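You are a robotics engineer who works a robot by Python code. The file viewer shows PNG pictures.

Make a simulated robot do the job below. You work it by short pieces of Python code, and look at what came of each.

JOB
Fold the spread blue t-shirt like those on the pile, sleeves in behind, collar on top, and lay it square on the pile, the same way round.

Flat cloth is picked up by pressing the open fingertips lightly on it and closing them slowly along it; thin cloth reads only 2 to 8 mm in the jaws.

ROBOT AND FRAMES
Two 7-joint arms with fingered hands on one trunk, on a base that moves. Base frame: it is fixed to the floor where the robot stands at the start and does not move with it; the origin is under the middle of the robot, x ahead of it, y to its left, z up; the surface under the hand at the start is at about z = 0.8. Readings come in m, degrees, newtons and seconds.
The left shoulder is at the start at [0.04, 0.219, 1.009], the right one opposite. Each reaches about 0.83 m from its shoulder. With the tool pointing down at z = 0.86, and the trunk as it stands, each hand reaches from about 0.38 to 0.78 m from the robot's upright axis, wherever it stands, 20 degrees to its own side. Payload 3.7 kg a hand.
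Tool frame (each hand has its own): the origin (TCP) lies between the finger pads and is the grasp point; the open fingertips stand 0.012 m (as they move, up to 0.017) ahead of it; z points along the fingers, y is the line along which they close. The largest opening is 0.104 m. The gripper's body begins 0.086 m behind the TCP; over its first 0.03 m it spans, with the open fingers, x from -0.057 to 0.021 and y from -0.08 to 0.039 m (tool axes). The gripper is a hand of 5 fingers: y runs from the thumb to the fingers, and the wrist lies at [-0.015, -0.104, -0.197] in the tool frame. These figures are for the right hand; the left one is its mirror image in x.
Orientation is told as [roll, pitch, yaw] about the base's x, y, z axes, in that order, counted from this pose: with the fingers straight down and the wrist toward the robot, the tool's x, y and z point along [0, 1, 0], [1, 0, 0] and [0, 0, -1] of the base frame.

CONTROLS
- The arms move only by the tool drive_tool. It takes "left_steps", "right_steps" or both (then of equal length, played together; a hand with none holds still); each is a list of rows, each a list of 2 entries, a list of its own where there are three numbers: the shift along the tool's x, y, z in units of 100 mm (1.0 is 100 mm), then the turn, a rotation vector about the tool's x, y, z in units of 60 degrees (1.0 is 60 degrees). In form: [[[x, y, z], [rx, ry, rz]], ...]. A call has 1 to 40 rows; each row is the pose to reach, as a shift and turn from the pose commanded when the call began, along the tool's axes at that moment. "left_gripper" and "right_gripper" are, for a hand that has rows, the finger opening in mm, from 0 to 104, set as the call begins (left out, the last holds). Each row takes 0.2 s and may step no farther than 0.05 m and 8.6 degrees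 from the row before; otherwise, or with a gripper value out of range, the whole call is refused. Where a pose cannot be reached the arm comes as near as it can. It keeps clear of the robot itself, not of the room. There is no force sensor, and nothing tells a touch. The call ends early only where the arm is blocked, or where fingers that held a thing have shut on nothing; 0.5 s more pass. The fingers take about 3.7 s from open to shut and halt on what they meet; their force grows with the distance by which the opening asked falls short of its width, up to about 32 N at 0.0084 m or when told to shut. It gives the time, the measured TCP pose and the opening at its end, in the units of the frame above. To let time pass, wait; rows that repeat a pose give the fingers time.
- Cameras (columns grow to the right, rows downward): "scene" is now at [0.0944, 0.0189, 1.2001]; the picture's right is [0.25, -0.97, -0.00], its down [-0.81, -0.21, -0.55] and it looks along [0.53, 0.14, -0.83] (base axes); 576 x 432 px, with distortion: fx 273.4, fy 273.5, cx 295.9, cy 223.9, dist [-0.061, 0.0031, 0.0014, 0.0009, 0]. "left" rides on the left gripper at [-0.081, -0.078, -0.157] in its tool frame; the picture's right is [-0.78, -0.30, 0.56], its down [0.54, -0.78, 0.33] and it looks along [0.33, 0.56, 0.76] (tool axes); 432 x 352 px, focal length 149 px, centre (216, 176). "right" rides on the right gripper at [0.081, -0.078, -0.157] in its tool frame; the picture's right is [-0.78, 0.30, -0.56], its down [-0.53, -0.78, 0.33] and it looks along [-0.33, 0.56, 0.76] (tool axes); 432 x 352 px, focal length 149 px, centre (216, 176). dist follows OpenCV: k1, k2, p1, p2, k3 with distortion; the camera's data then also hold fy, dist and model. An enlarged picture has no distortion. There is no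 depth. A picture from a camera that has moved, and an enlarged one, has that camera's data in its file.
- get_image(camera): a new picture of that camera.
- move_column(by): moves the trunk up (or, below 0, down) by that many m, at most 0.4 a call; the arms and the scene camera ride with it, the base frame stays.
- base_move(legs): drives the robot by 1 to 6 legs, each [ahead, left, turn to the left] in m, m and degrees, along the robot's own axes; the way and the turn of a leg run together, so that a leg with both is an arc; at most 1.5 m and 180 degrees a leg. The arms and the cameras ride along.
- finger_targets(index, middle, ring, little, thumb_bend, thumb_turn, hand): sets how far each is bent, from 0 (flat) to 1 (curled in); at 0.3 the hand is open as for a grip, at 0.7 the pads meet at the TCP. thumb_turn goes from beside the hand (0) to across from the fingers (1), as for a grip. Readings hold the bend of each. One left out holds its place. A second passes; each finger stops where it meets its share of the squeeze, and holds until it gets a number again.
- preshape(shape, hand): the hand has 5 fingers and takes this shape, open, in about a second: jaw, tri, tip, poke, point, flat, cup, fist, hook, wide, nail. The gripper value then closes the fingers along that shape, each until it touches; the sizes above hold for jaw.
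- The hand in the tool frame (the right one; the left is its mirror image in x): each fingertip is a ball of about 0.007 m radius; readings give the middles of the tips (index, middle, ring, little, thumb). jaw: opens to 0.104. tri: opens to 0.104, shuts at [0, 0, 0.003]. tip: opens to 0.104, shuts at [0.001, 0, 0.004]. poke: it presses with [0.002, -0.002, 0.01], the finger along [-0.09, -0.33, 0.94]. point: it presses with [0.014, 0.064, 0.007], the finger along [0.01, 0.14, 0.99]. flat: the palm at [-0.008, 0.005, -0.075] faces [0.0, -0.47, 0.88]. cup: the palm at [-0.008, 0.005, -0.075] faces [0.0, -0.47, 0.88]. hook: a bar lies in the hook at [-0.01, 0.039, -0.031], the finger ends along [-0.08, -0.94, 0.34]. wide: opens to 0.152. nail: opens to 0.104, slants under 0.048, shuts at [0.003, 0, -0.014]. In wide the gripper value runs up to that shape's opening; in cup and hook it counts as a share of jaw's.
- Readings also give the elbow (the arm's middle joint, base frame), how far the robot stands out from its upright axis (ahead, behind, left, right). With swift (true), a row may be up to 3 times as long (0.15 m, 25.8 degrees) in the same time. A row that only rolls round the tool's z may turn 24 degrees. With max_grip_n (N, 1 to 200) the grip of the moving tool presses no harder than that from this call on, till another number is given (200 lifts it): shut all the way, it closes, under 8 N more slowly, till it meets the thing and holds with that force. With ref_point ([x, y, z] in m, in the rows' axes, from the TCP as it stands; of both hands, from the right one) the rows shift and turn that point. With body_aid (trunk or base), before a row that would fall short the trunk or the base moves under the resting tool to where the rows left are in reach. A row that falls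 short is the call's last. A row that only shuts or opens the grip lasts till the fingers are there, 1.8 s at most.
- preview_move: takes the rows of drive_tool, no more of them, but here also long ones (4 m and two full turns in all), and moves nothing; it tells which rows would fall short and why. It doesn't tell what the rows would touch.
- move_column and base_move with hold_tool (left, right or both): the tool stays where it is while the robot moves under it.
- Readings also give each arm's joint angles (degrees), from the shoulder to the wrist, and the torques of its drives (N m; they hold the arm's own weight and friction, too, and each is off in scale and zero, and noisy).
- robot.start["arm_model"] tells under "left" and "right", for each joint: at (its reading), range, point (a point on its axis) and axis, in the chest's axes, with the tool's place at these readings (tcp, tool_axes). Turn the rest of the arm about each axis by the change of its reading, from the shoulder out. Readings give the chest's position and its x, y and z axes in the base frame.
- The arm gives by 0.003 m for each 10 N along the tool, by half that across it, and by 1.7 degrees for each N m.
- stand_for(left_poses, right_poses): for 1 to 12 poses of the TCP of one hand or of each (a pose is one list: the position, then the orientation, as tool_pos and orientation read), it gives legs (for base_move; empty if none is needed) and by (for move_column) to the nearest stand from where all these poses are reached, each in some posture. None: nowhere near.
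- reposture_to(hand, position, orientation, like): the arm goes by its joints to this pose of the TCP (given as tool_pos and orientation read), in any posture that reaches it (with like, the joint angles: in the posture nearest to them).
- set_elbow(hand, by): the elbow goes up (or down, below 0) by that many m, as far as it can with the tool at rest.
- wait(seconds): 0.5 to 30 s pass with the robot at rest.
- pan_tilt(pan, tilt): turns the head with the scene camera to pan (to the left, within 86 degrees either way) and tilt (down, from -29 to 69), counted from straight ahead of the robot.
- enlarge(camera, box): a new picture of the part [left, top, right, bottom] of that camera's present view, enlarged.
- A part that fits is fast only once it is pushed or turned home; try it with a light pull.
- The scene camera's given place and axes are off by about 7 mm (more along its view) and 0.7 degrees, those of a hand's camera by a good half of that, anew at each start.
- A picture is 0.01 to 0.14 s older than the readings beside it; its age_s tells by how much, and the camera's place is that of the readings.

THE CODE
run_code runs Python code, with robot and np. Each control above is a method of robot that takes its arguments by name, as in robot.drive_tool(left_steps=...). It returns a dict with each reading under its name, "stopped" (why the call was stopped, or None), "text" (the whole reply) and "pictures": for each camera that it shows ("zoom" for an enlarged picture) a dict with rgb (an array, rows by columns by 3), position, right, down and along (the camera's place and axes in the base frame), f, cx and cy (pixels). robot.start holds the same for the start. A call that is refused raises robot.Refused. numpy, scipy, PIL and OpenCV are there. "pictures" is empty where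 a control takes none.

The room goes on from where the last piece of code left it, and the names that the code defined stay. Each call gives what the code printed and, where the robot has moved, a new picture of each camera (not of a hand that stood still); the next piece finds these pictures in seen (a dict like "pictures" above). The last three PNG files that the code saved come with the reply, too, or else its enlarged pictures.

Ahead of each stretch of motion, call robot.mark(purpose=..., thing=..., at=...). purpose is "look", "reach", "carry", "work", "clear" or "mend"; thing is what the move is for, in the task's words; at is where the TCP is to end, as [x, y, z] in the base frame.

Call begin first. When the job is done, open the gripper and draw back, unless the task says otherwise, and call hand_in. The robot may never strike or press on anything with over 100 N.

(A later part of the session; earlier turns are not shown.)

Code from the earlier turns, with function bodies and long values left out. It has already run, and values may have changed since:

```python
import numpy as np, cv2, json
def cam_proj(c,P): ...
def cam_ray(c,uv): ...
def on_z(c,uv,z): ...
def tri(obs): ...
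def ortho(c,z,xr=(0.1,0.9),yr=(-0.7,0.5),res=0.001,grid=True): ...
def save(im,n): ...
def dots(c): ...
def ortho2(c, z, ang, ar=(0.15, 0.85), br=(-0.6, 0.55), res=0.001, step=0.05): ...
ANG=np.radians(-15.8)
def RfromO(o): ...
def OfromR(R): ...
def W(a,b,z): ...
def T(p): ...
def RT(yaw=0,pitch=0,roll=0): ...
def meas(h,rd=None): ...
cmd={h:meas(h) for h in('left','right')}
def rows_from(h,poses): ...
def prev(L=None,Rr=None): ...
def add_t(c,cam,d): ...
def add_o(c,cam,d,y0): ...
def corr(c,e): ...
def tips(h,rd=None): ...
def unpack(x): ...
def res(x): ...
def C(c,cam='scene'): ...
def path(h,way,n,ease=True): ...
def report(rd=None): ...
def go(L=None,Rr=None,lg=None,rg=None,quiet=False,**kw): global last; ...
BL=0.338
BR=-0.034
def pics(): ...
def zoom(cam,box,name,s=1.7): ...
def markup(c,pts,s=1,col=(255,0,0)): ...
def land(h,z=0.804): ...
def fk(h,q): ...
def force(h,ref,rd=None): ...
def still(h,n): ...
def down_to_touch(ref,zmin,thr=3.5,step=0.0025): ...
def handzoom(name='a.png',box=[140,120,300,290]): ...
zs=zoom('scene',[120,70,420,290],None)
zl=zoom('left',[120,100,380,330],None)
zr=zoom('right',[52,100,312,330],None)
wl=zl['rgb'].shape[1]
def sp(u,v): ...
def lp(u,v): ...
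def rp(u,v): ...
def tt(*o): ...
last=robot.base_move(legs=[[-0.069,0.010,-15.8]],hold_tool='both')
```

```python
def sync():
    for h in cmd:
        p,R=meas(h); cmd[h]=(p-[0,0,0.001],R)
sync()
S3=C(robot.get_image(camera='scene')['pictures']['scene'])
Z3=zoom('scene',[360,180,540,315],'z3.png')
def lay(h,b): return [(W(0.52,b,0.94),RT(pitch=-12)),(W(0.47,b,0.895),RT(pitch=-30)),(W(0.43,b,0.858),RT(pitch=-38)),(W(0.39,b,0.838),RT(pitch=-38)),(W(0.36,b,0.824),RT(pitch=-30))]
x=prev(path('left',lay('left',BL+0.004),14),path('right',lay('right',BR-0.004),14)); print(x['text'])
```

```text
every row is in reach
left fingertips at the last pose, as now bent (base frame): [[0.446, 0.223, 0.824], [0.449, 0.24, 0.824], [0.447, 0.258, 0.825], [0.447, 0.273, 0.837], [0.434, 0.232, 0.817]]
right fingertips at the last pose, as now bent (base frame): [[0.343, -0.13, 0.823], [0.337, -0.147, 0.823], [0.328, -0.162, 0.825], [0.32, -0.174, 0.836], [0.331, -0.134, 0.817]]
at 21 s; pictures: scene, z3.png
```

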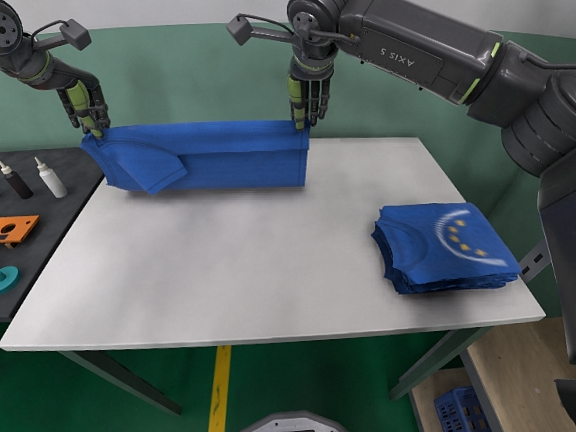

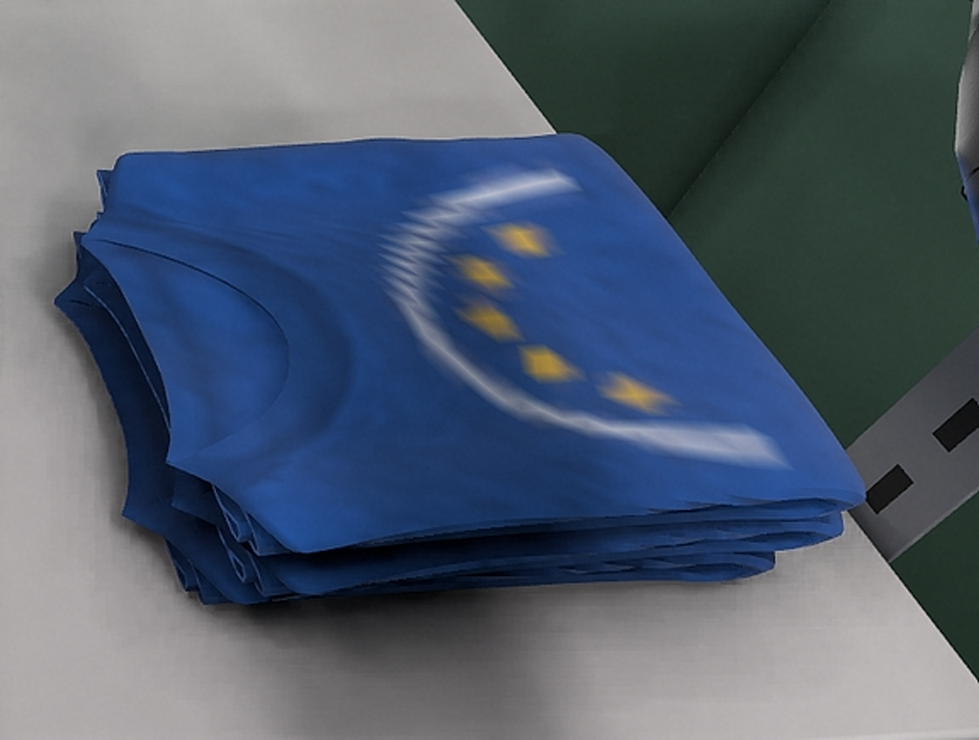

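```python
robot.mark(purpose="work",thing="blue t-shirt: fold near side and sleeve under",at=list(W(0.37,BL,0.824)))
go(path('left',lay('left',BL+0.004)[:3],10),path('right',lay('right',BR-0.004)[:3],10))
handzoom(box=[120,100,400,330])
z=zoom('scene',[50,120,350,320],'b.png',2.2)
```

```text
t 23.7 stopped None []
left tcp [0.4296 0.341  0.8589] err [-0.0004 -0.001   0.0009] ori [  0.1 -38.   -0.3] w 0.0 tipz [0.8589 0.858  0.8593 0.8698 0.8509] 
   tq [9.98, 3.77, 8.5, -0.16, -0.71, -0.42, -0.08] q [72.7, 88.0, -85.1, 129.9, 3.7, -41.7, 86.8]
right tcp [ 0.4294 -0.0373  0.8595] err [-0.0006  0.0007  0.0015] ori [  0.4 -38.1  -0.1] w 0.0 tipz [0.8584 0.8579 0.8591 0.8706 0.8515] 
   tq [10.91, 1.46, 5.37, -0.39, -0.95, 0.86, -0.15] q [102.4, 22.3, -114.7, 127.0, -164.0, 95.4, -64.3]
at 24 s; pictures: scene, right, left, a.png, b.png
```

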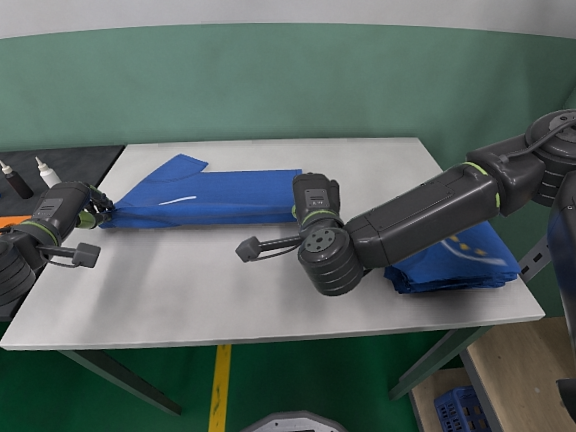

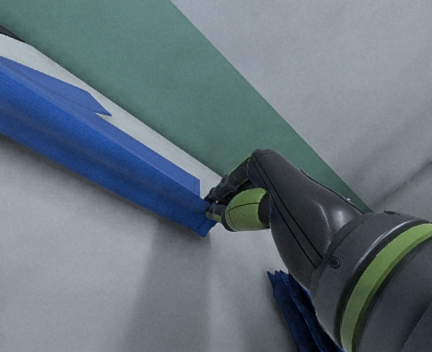

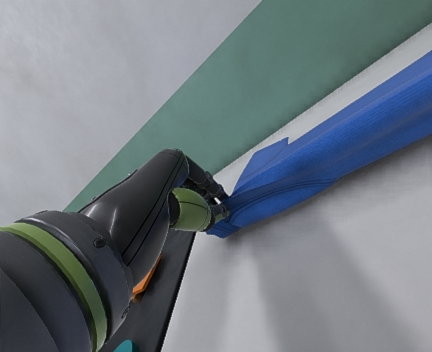

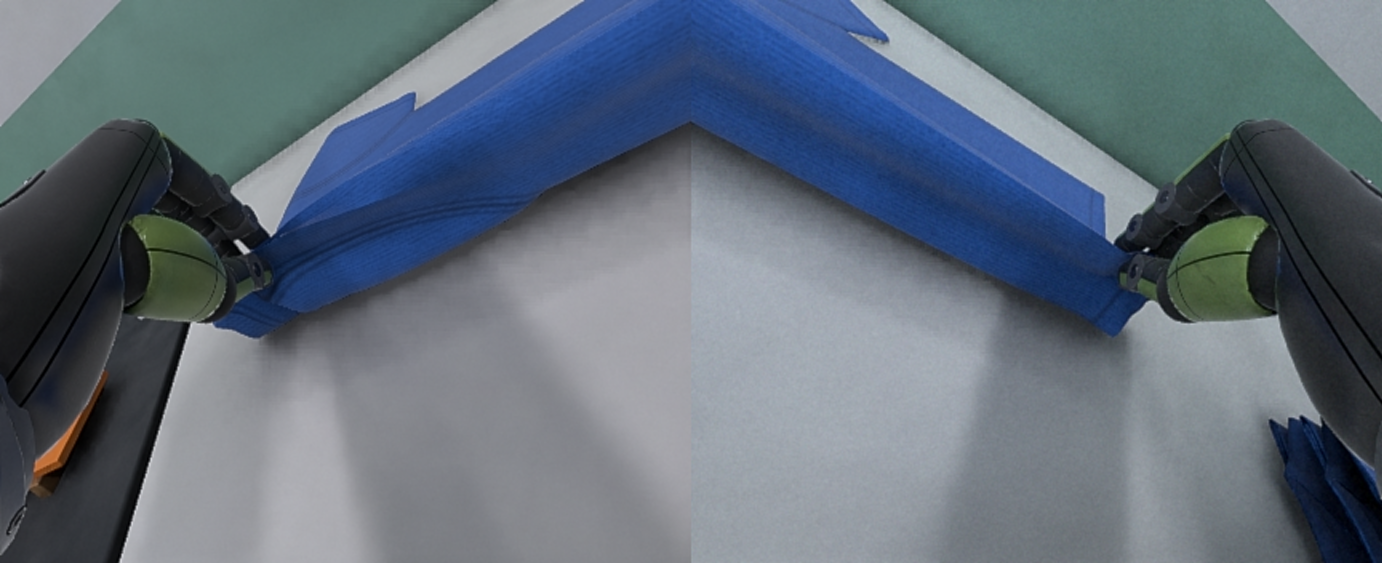

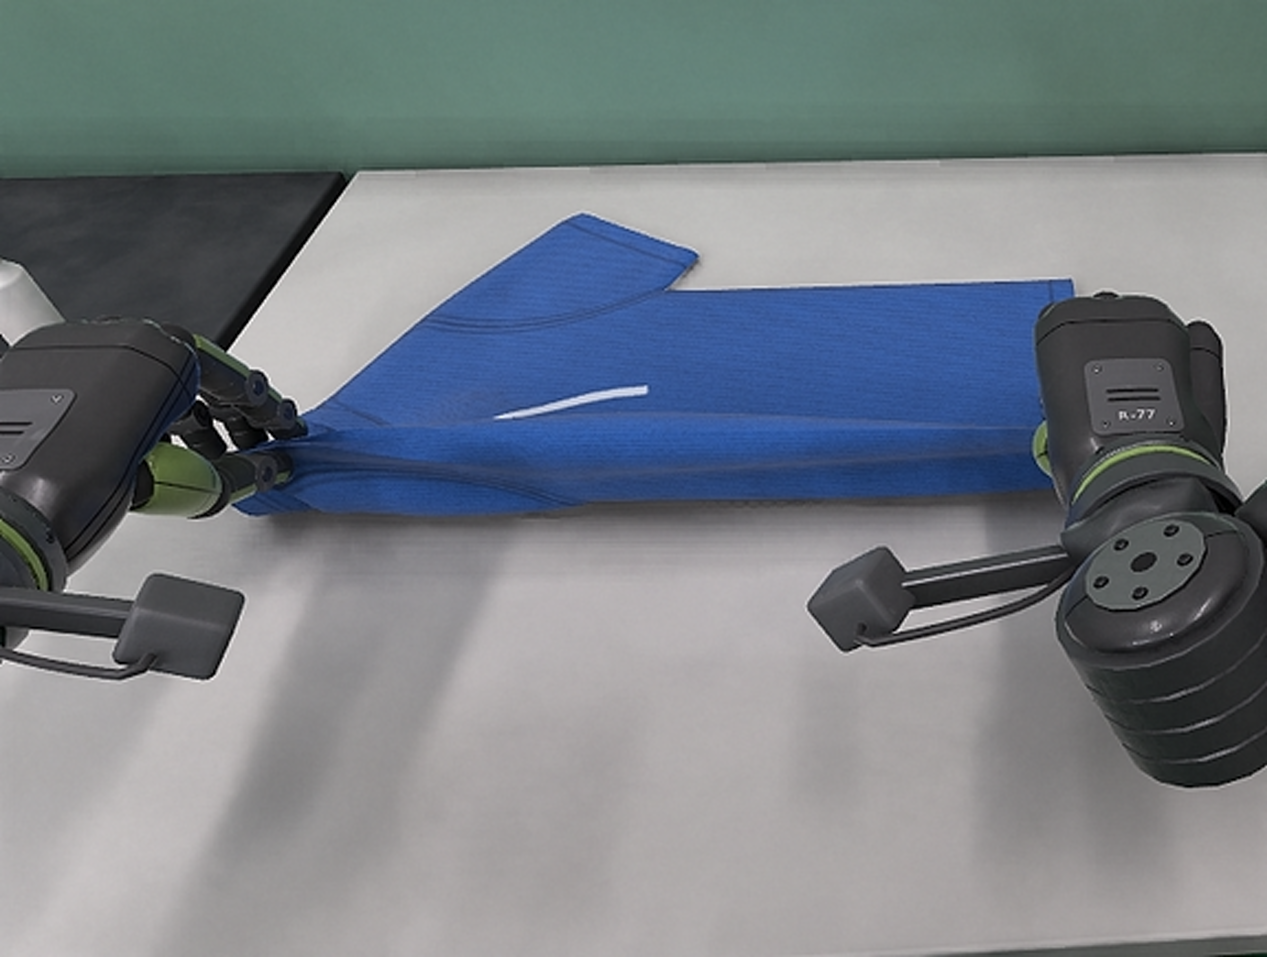

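```python
def lay2(b): return [(W(0.405,b,0.84),RT(pitch=-38)),(W(0.38,b,0.83),RT(pitch=-35)),(W(0.36,b,0.823),RT(pitch=-30))]
Lp,Rp=path('left',lay2(BL+0.004),7),path('right',lay2(BR-0.004),7)
x=prev(Lp,Rp); print(x['text'][:200])
if 'every row' in x['text']:
    go(Lp,Rp)
    handzoom(box=[120,100,400,330])
    z=zoom('scene',[40,130,340,330],'b.png',2.2)
```

```text
every row is in reach
left fingertips at the last pose, as now bent (base frame): [[0.446, 0.222, 0.823], [0.449, 0.24, 0.822], [0.447, 0.258, 0.824], [0.447, 0.273, 0.835], [0.434, 0.232, 0.816]]
rig
t 25.9 stopped None []
left tcp [0.3597 0.341  0.8242] err [-0.0003 -0.001   0.0012] ori [  0.2 -30.2  -0.1] w 0.0 tipz [0.8231 0.8225 0.8247 0.8357 0.817 ] 
   tq [6.53, 5.0, 7.3, 0.07, -0.66, -0.4, -0.05] q [68.4, 97.0, -86.8, 139.3, 6.6, -42.5, 85.3]
right tcp [ 0.3593 -0.0374  0.8244] err [-0.0007  0.0006  0.0014] ori [  0.  -30.2   0.2] w 0.0 tipz [0.8224 0.8223 0.8242 0.8364 0.8171] 
   tq [9.6, 0.81, 5.07, 0.29, -0.68, 1.15, -0.07] q [107.3, 15.4, -121.0, 135.8, -153.1, 100.1, -51.1]
at 26 s; pictures: scene, right, left, a.png, b.png
```

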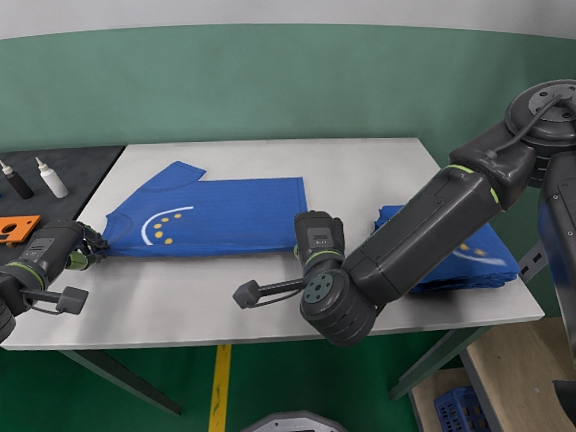

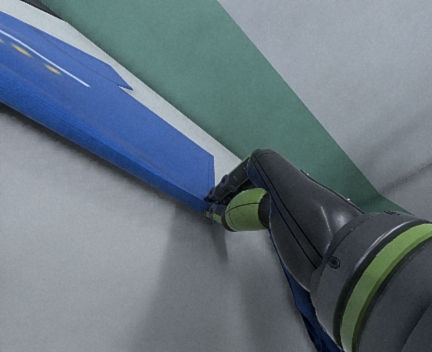

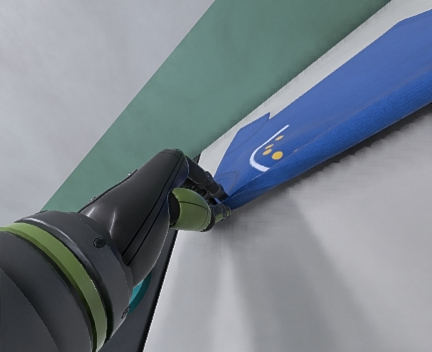

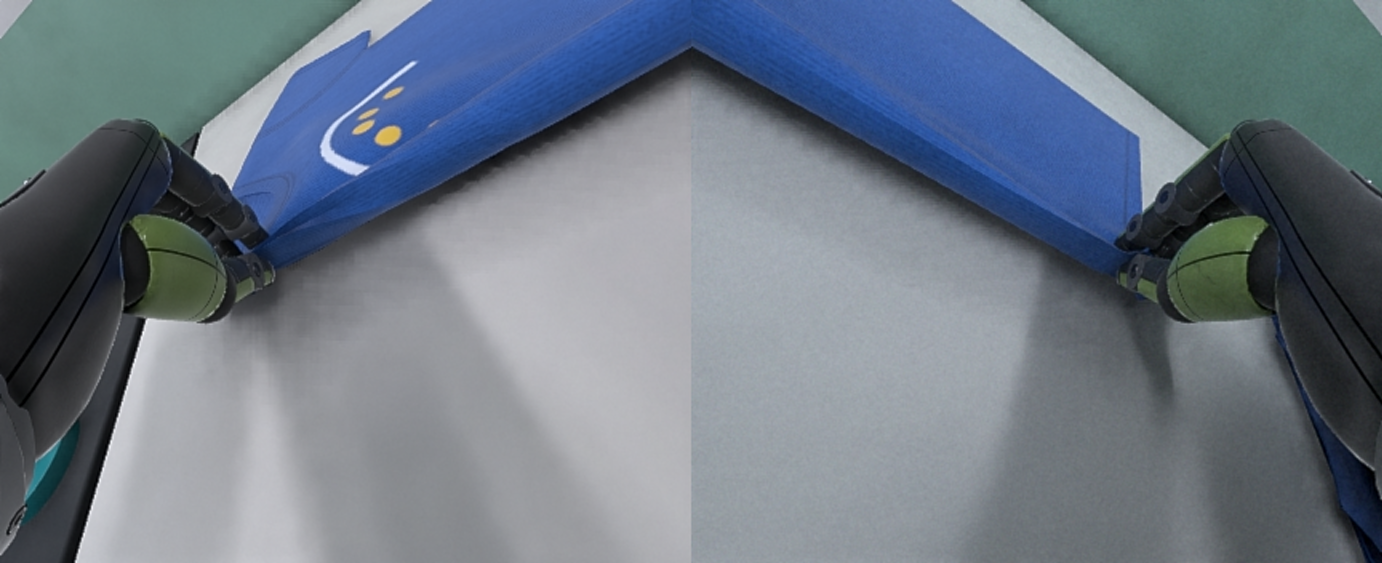

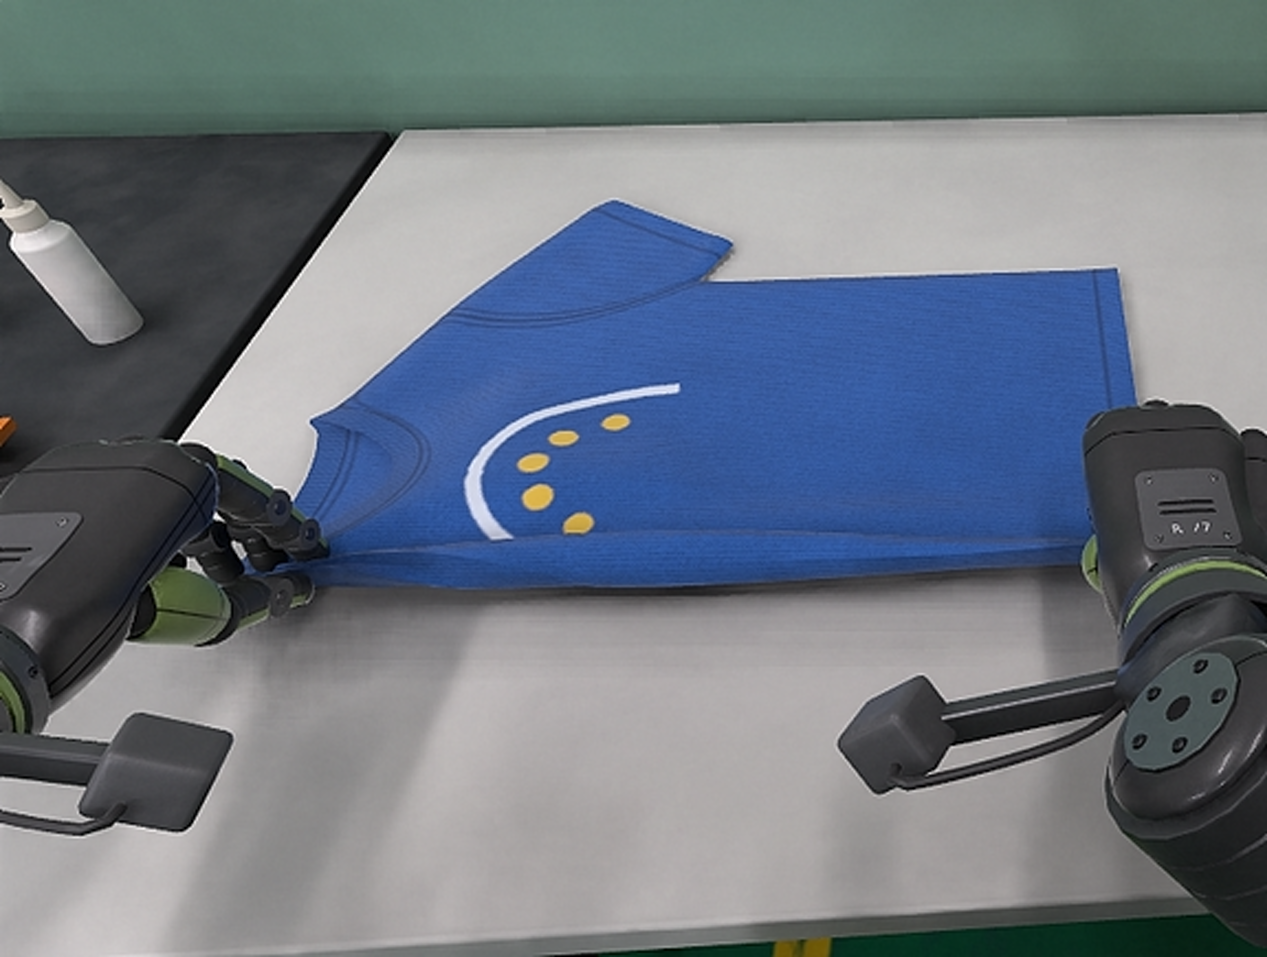

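```python
robot.mark(purpose="clear",thing="blue t-shirt, near fold",at=list(W(0.36,BL,0.87)))
go(path('left',[(W(0.353,BL+0.001,0.823),RT(pitch=-17))],5),path('right',[(W(0.353,BR-0.001,0.823),RT(pitch=-17))],5),44,44)
robot.mark(purpose="reach",thing="blue t-shirt, far side",at=list(W(0.52,BL,0.82)))
def up(b): return [(W(0.345,b,0.855),RT(pitch=-14)),(W(0.40,b,0.89),RT(pitch=-6)),(W(0.49,b,0.88),RT())]
go(path('left',up(BL),9),path('right',up(BR),9))
handzoom(box=[120,100,400,350])
z=zoom('scene',[40,130,340,330],'b.png',2.2)
save(ortho2(z,0.805,ANG,(0.25,0.75),(-0.15,0.45),0.0005),'c.png')
```

```text
t 28.1 stopped None []
left tcp [0.3525 0.3394 0.8238] err [-0.0005  0.0004  0.0008] ori [  0.2 -17.2   0.2] w 0.0441 tipz [0.8289 0.8287 0.8322 0.8447 0.8126] 
   tq [7.21, 3.75, 7.58, 0.28, -0.47, 0.7, -0.06] q [70.4, 94.0, -77.6, 136.9, 38.5, -49.9, 63.6]
right tcp [ 0.3529 -0.0347  0.8236] err [-0.0001  0.0003  0.0006] ori [  0.1 -17.1  -0. ] w 0.0449 tipz [0.8281 0.8283 0.8324 0.8438 0.8123] 
   tq [9.91, 1.24, 5.29, -0.85, -1.05, 0.53, -0.01] q [109.6, 20.1, -114.1, 132.8, -137.7, 89.0, -59.5]
t 30.5 stopped None []
left tcp [0.4898 0.3381 0.881 ] err [-0.0002  0.0001  0.001 ] ori [ 0.2 -0.2 -0.1] w 0.0441 tipz [0.8774 0.8772 0.8805 0.8934 0.8784] 
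   tq [17.48, 1.57, 8.76, 0.93, -0.34, 1.13, 0.0] q [84.8, 61.6, -69.7, 95.5, 68.7, -74.4, 33.0]
right tcp [ 0.4897 -0.0337  0.8804] err [-0.0003  0.0003  0.0004] ori [ 0.1 -0.2  0.2] w 0.0449 tipz [0.8764 0.8767 0.8807 0.8919 0.8775] 
   tq [14.08, 0.81, 6.94, -1.75, -0.99, -0.15, 0.01] q [110.3, 20.9, -104.3, 92.4, -107.6, 70.8, -103.5]
at 31 s; pictures: scene, right, left, a.png, b.png, c.png
```

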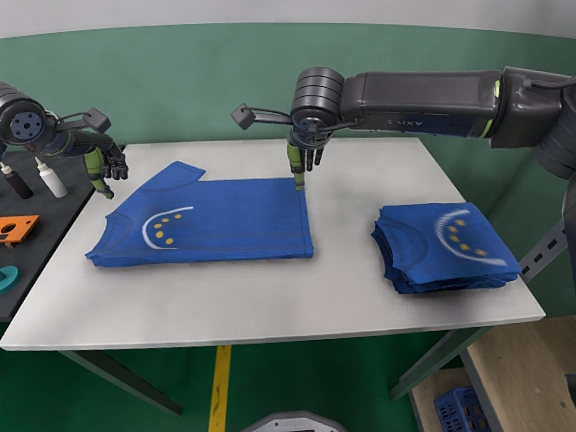

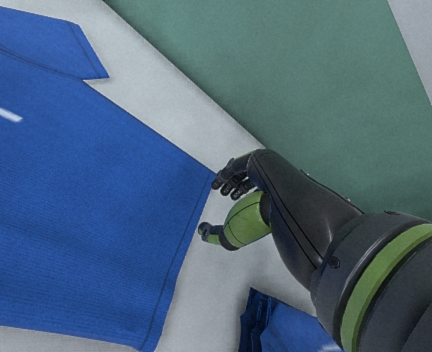

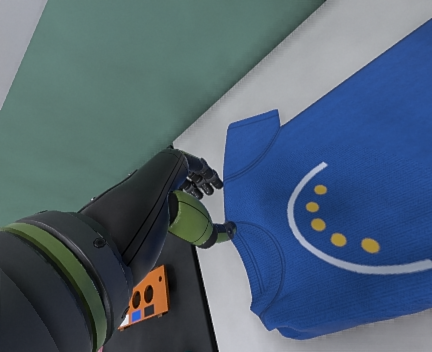

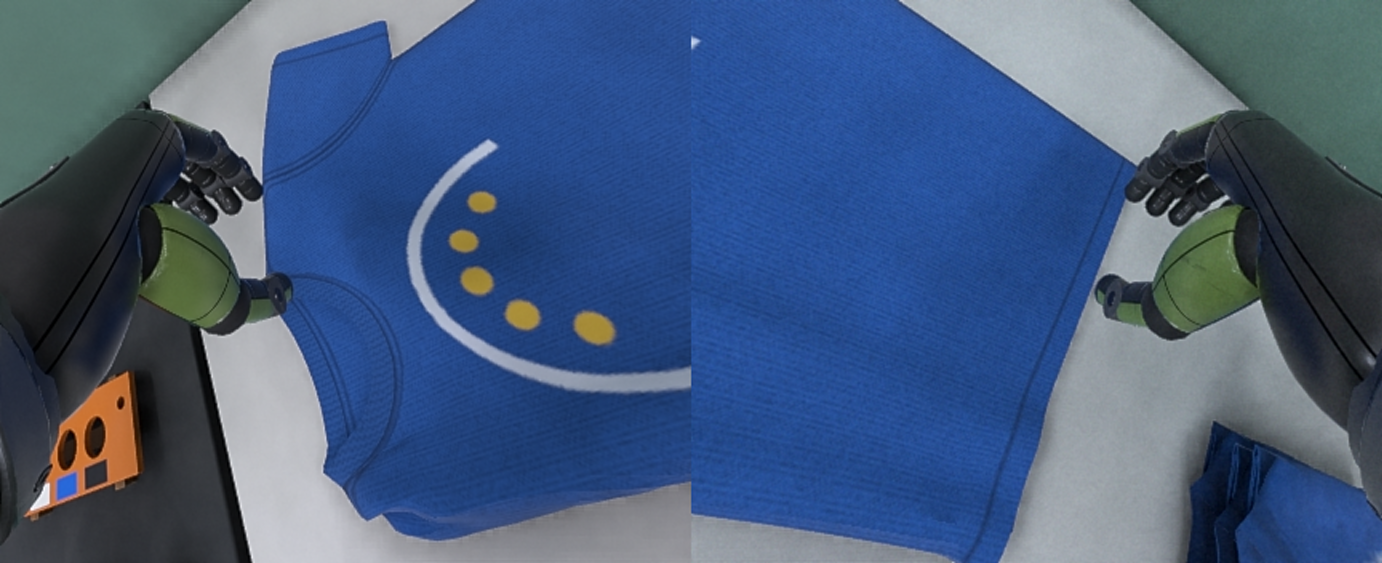

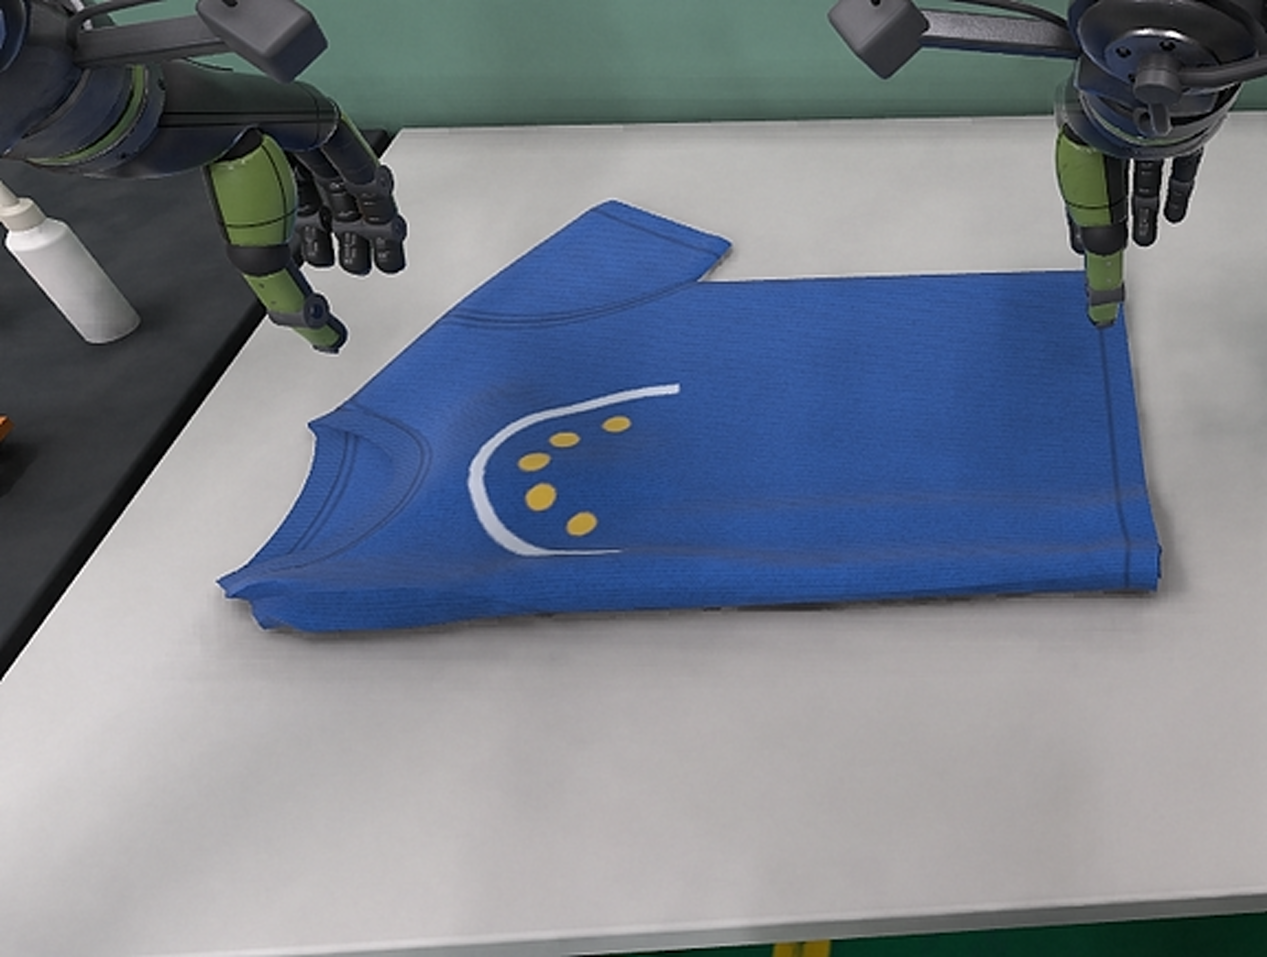

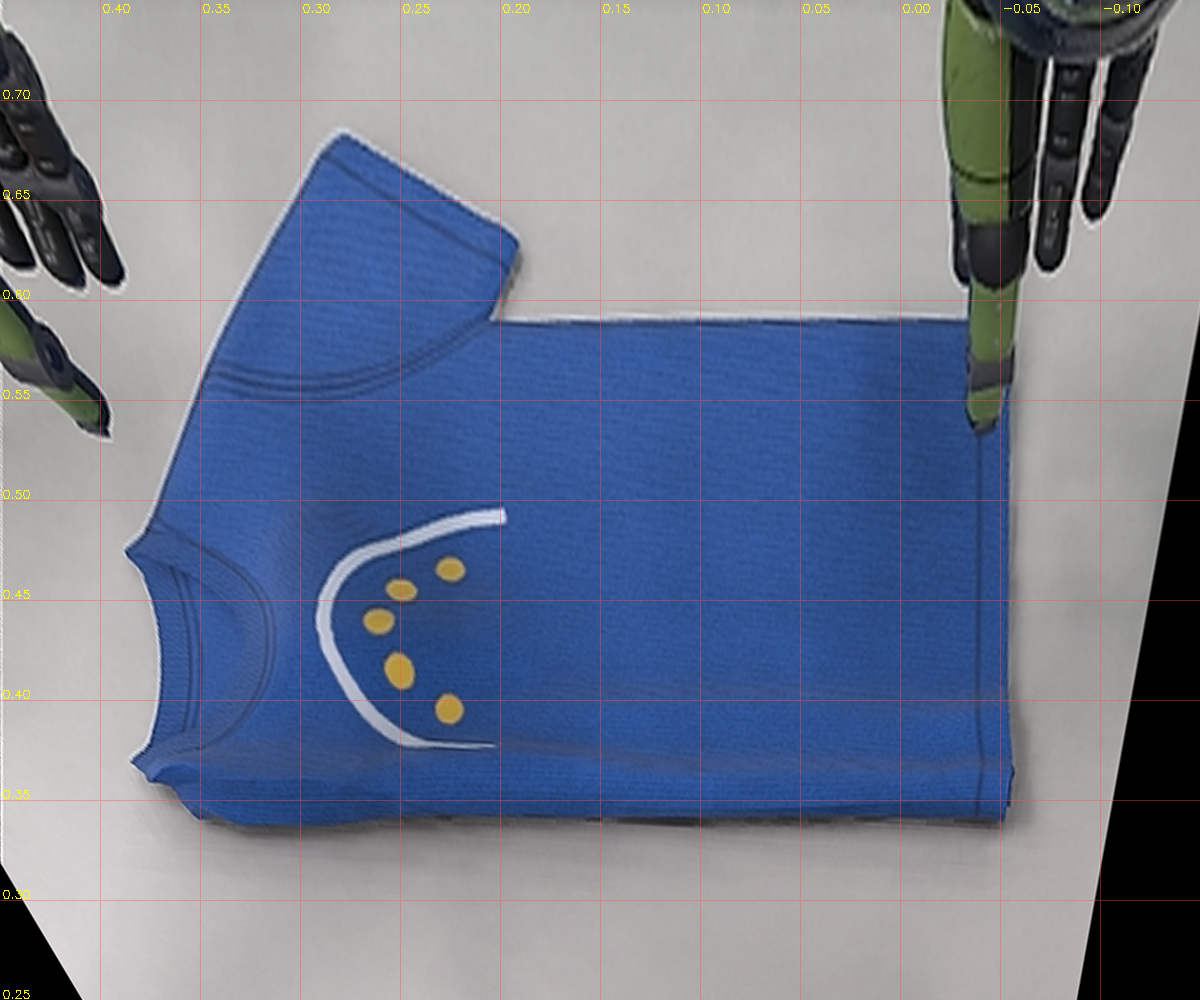

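```python
zs=zoom('scene',[40,130,340,330],None); zl=zoom('left',[120,100,400,350],None); zr=zoom('right',[32,100,312,350],None); wl=zl['rgb'].shape[1]
for a,b in [((617,424),(482,202)),((564,439),(464,241)),((534,461),(477,281)),((541,497),(523,315)),((581,524),(594,328)),((679,388),(493,144)),((218,581),(324,472)),((611,201),(273,58)),((699,282),(392,61))]:
    print(tt(sp(*a),lp(*b)))
print('hem far',T(on_z(*rp(1134,163),0.804)[0]))
Pn=pics()
save(np.hstack([ortho2(Pn['left'],0.805,ANG,(0.28,0.72),(0.1,0.45),0.0006),ortho2(Pn['right'],0.805,ANG,(0.28,0.72),(-0.12,0.3),0.0006)]),'a.png')
z=zoom('right',[100,270,200,352],'b.png')
z=zoom('left',[220,250,350,352],'c.png')
```

```text
(array([0.465, 0.226, 0.804]), [array([-1.2,  0.9]), array([ 0.6, -1.7])])
(array([0.448, 0.247, 0.81 ]), [array([-1.2,  0.7]), array([ 0.6, -1.5])])
(array([0.427, 0.254, 0.817]), [array([-1.3,  0.7]), array([ 0.7, -1.6])])
(array([0.406, 0.246, 0.813]), [array([-1.3,  0.6]), array([ 0.8, -1.6])])
(array([0.392, 0.225, 0.808]), [array([-1.3,  0.7]), array([ 0.8, -1.8])])
(array([0.493, 0.199, 0.802]), [array([-1.3,  1.3]), array([ 0.5, -2.3])])
(array([0.369, 0.385, 0.804]), [array([-1.3, -0. ]), array([ 0.8, -0.8])])
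(array([0.701, 0.289, 0.789]), [array([-0.9,  1.9]), array([-0.3, -1.9])])
(array([0.596, 0.208, 0.797]), [array([-0.9,  1.6]), array([ 0., -2.])])
hem far [ 0.5929 -0.0524  0.804 ]
at 31 s; pictures: a.png, b.png, c.png
```

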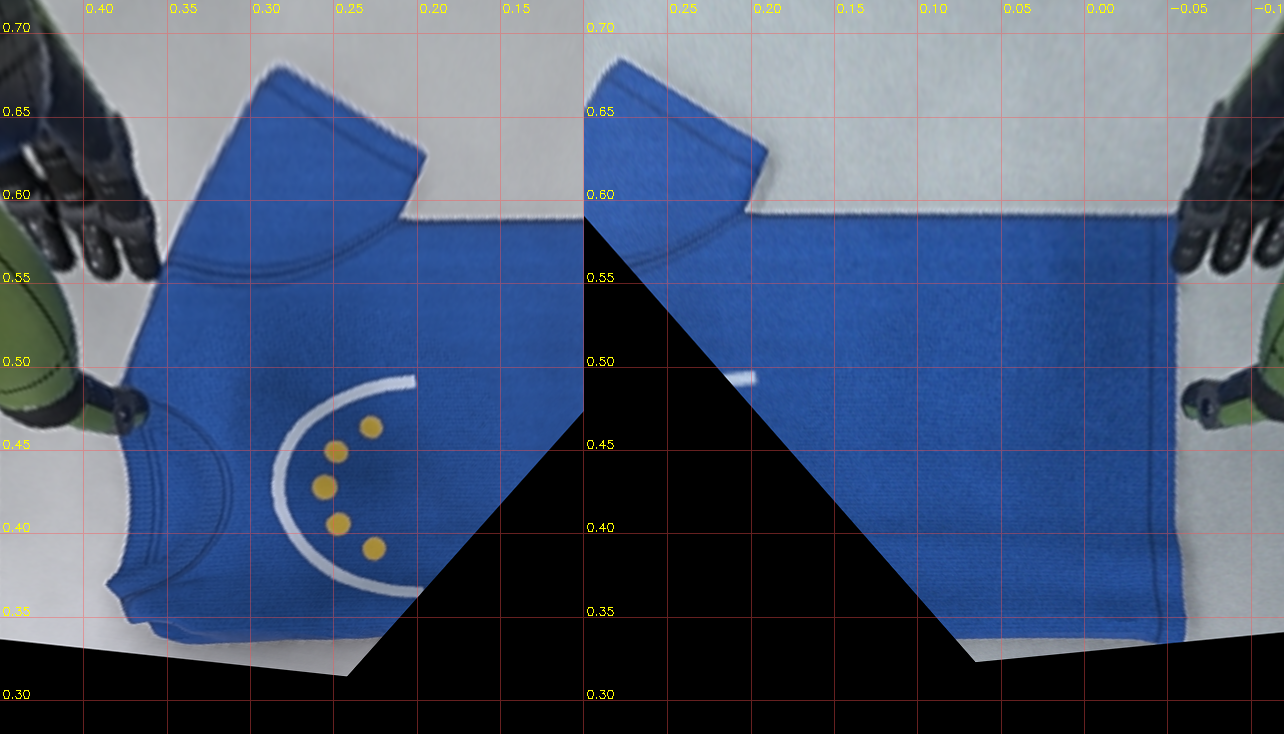

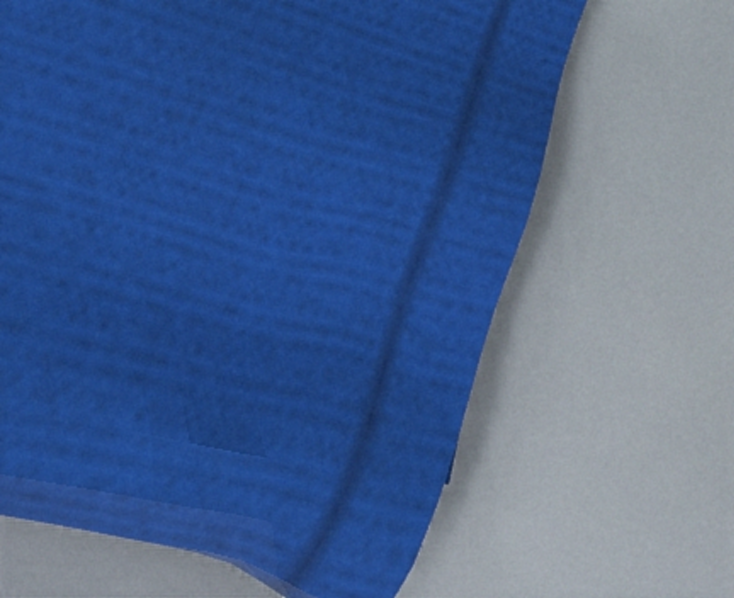

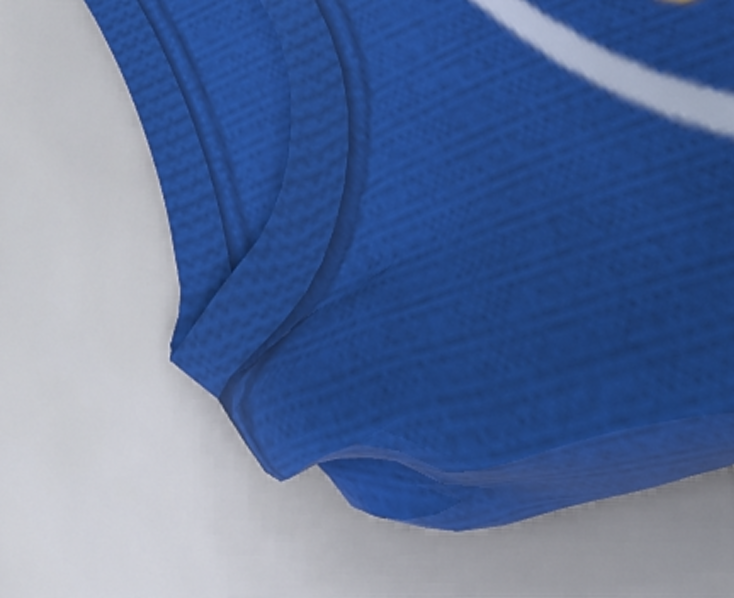

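```python
AF=0.516; BL=0.336; BR=-0.032
def layF(b): return [(W(0.36,b,0.935),RT(pitch=10)),(W(0.395,b,0.89),RT(pitch=26)),(W(0.425,b,0.85),RT(pitch=36)),(W(0.46,b,0.832),RT(pitch=36)),(W(0.49,b,0.823),RT(pitch=30))]
def allF(b): return [(W(AF,b,0.812),RT()),(W(0.44,b,0.89),RT()),(W(0.35,b,0.955),RT())]+layF(b)
x=prev(allF(BL),allF(BR)); print(x['text'])
def dn(b,z): return [(W(AF,b,0.845),RT()),(W(AF,b,z),RT())]
go(path('left',dn(BL,0.8095),6),path('right',dn(BR,0.811),6))
```

```text
every row is in reach
left fingertips at the last pose, as now bent (base frame): [[0.583, 0.177, 0.806], [0.588, 0.194, 0.806], [0.595, 0.209, 0.809], [0.606, 0.222, 0.819], [0.536, 0.197, 0.837]]
right fingertips at the last pose, as now bent (base frame): [[0.486, -0.165, 0.806], [0.482, -0.181, 0.806], [0.48, -0.197, 0.809], [0.483, -0.215, 0.818], [0.436, -0.157, 0.836]]
t 32.2 stopped None []
left tcp [0.516  0.3362 0.8118] err [-0.      0.0002  0.0023] ori [ 0.3 -0.3 -0.2] w 0.0441 tipz [0.8082 0.8081 0.8114 0.8243 0.8091] 
   tq [17.28, 1.71, 8.47, 0.41, -0.11, 0.76, -0.06] q [78.8, 58.7, -73.8, 90.5, 64.1, -64.7, 33.7]
right tcp [ 0.5163 -0.0319  0.8141] err [0.0003 0.0001 0.0031] ori [ 0.2 -0.2  0.1] w 0.0449 tipz [0.8101 0.8104 0.8143 0.8256 0.8112] 
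   tq [12.02, -0.23, 5.59, -0.76, -0.4, -0.04, -0.06] q [102.9, 18.4, -107.7, 86.7, -113.9, 64.8, -102.5]
at 32 s; pictures: scene, right, left
```

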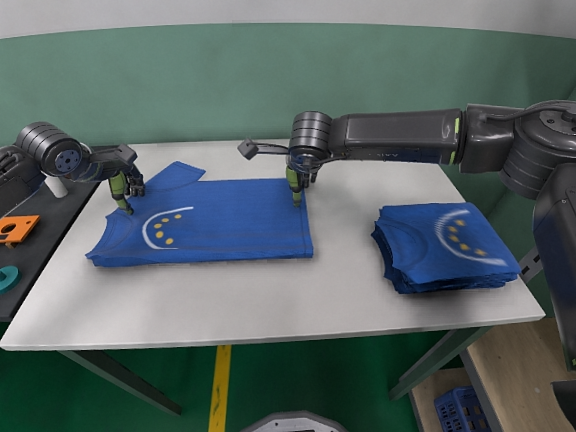

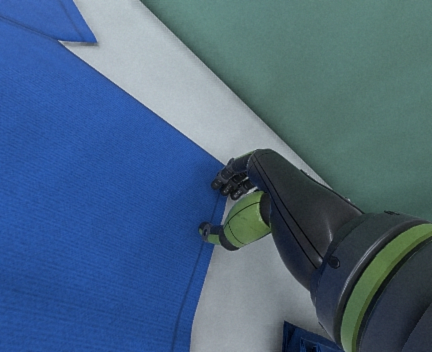

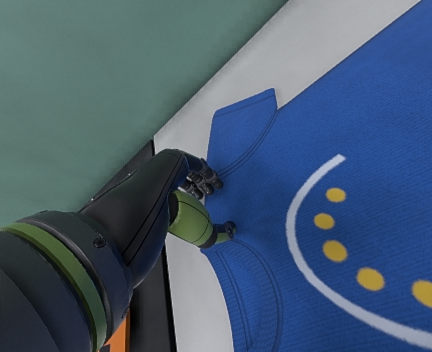

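```python
go([(W(AF,BL,0.807),RT())],[(W(AF,BR,0.8093),RT())],quiet=True)
go(path('left',[(W(AF-0.020,BL,0.807),RT())],7,False)+[(W(AF-0.020,BL,0.807),RT())]*3,path('right',[(W(AF-0.020,BR,0.8093),RT())],7,False)+[(W(AF-0.020,BR,0.8093),RT())]*3,0,0)
print(last['left_fingertips'],last['right_fingertips'])
handzoom()
z=zoom('scene',[40,130,340,330],'b.png',2.2)
```

```text
t 35.3 stopped None []
left tcp [0.4963 0.3349 0.812 ] err [ 0.0003 -0.0011  0.005 ] ori [ 0.1 -0.2 -0.2] w 0.0 tipz [0.809  0.8075 0.8117 0.8236 0.8077] 
   tq [13.98, 2.74, 6.61, 0.57, -0.17, 0.3, -0.04] q [77.9, 61.5, -73.5, 95.2, 63.9, -65.3, 35.7]
right tcp [ 0.4967 -0.0316  0.8145] err [0.0007 0.0004 0.0052] ori [ 0.2 -0.3  0.1] w 0.0 tipz [0.8094 0.8104 0.8132 0.8264 0.812 ] 
   tq [9.88, 0.71, 4.2, -0.59, -0.26, 0.19, 0.0] q [104.5, 19.3, -109.0, 91.6, -114.5, 65.5, -98.5]
[[-0.005, 0.0043, 0.003], [0.0111, 0.0033, 0.0045], [0.0284, 0.0, 0.0003], [0.0436, 0.0025, -0.0115], [-0.0001, -0.0106, 0.0043]] [[0.0055, 0.0066, 0.0052], [-0.0138, 0.0043, 0.0041], [-0.0268, -0.001, 0.0012], [-0.0415, 0.0007, -0.012], [-0.0001, -0.009, 0.0025]]
at 36 s; pictures: scene, right, left, a.png, b.png
```

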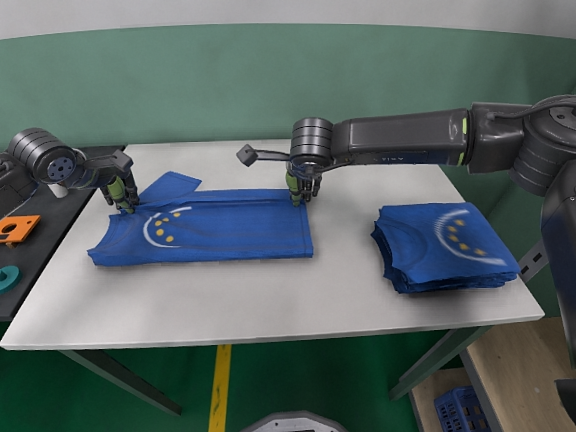

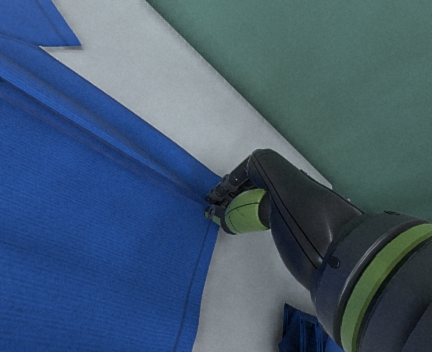

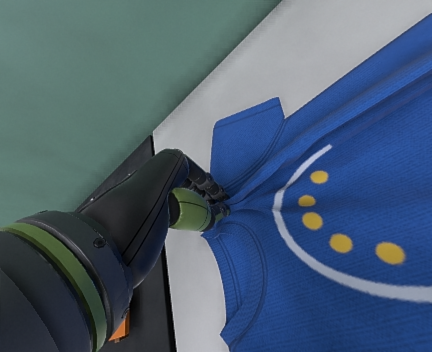

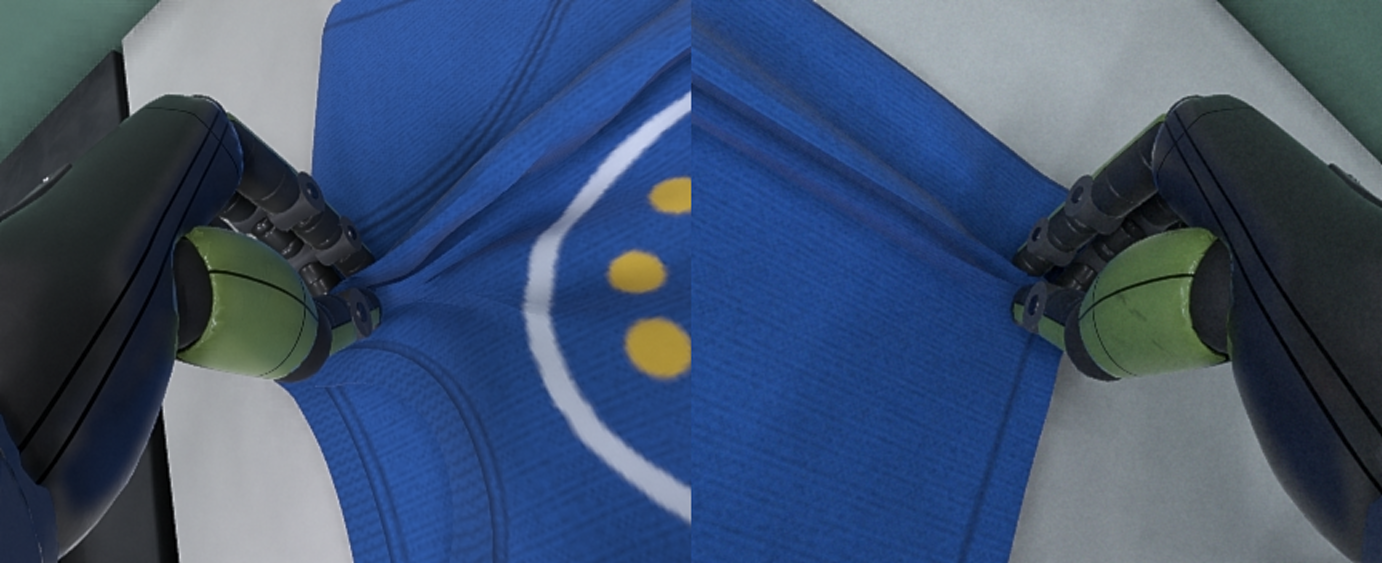

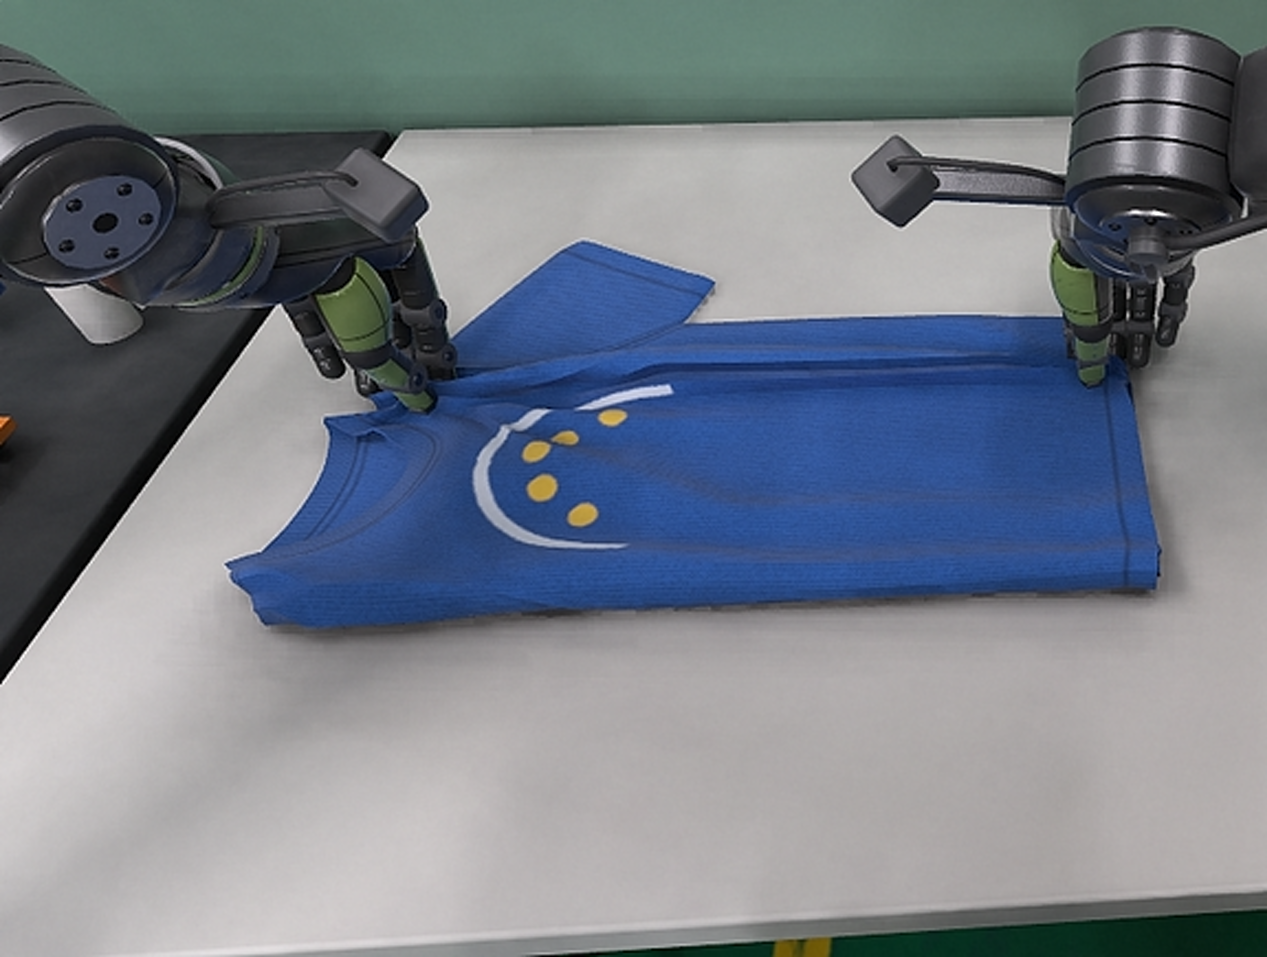

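```python
robot.mark(purpose="work",thing="blue t-shirt: fold far side and sleeve under",at=list(W(0.365,BL,0.94)))
def lf(b,s): return [(W(0.488,b+0.001*s,0.835),RT()),(W(0.44,b+0.003*s,0.893),RT()),(W(0.365,b+0.004*s,0.94),RT())]
go(path('left',lf(BL,1),11),path('right',lf(BR,-1),11))
handzoom(box=[120,60,400,330])
z=zoom('scene',[10,110,350,330],'b.png',2.2)
```

```text
t 38.6 stopped None []
left tcp [0.3647 0.3399 0.9413] err [-0.0003 -0.0001  0.0013] ori [-0.1  0.  -0.1] w 0.0 tipz [0.9362 0.9386 0.941  0.9527 0.9361] 
   tq [11.73, 0.39, 7.52, -1.61, -0.48, 0.55, -0.11] q [89.1, 77.5, -61.7, 118.8, 79.1, -85.8, 39.6]
right tcp [ 0.3647 -0.037   0.9404] err [-0.0003 -0.001   0.0004] ori [-0.1 -0.1  0.2] w 0.0 tipz [0.9352 0.9362 0.9392 0.9525 0.9379] 
   tq [10.86, 0.83, 6.24, -2.92, -0.85, 0.53, -0.1] q [121.5, 26.7, -98.0, 116.1, -99.2, 82.7, -89.7]
at 39 s; pictures: scene, right, left, a.png, b.png
```

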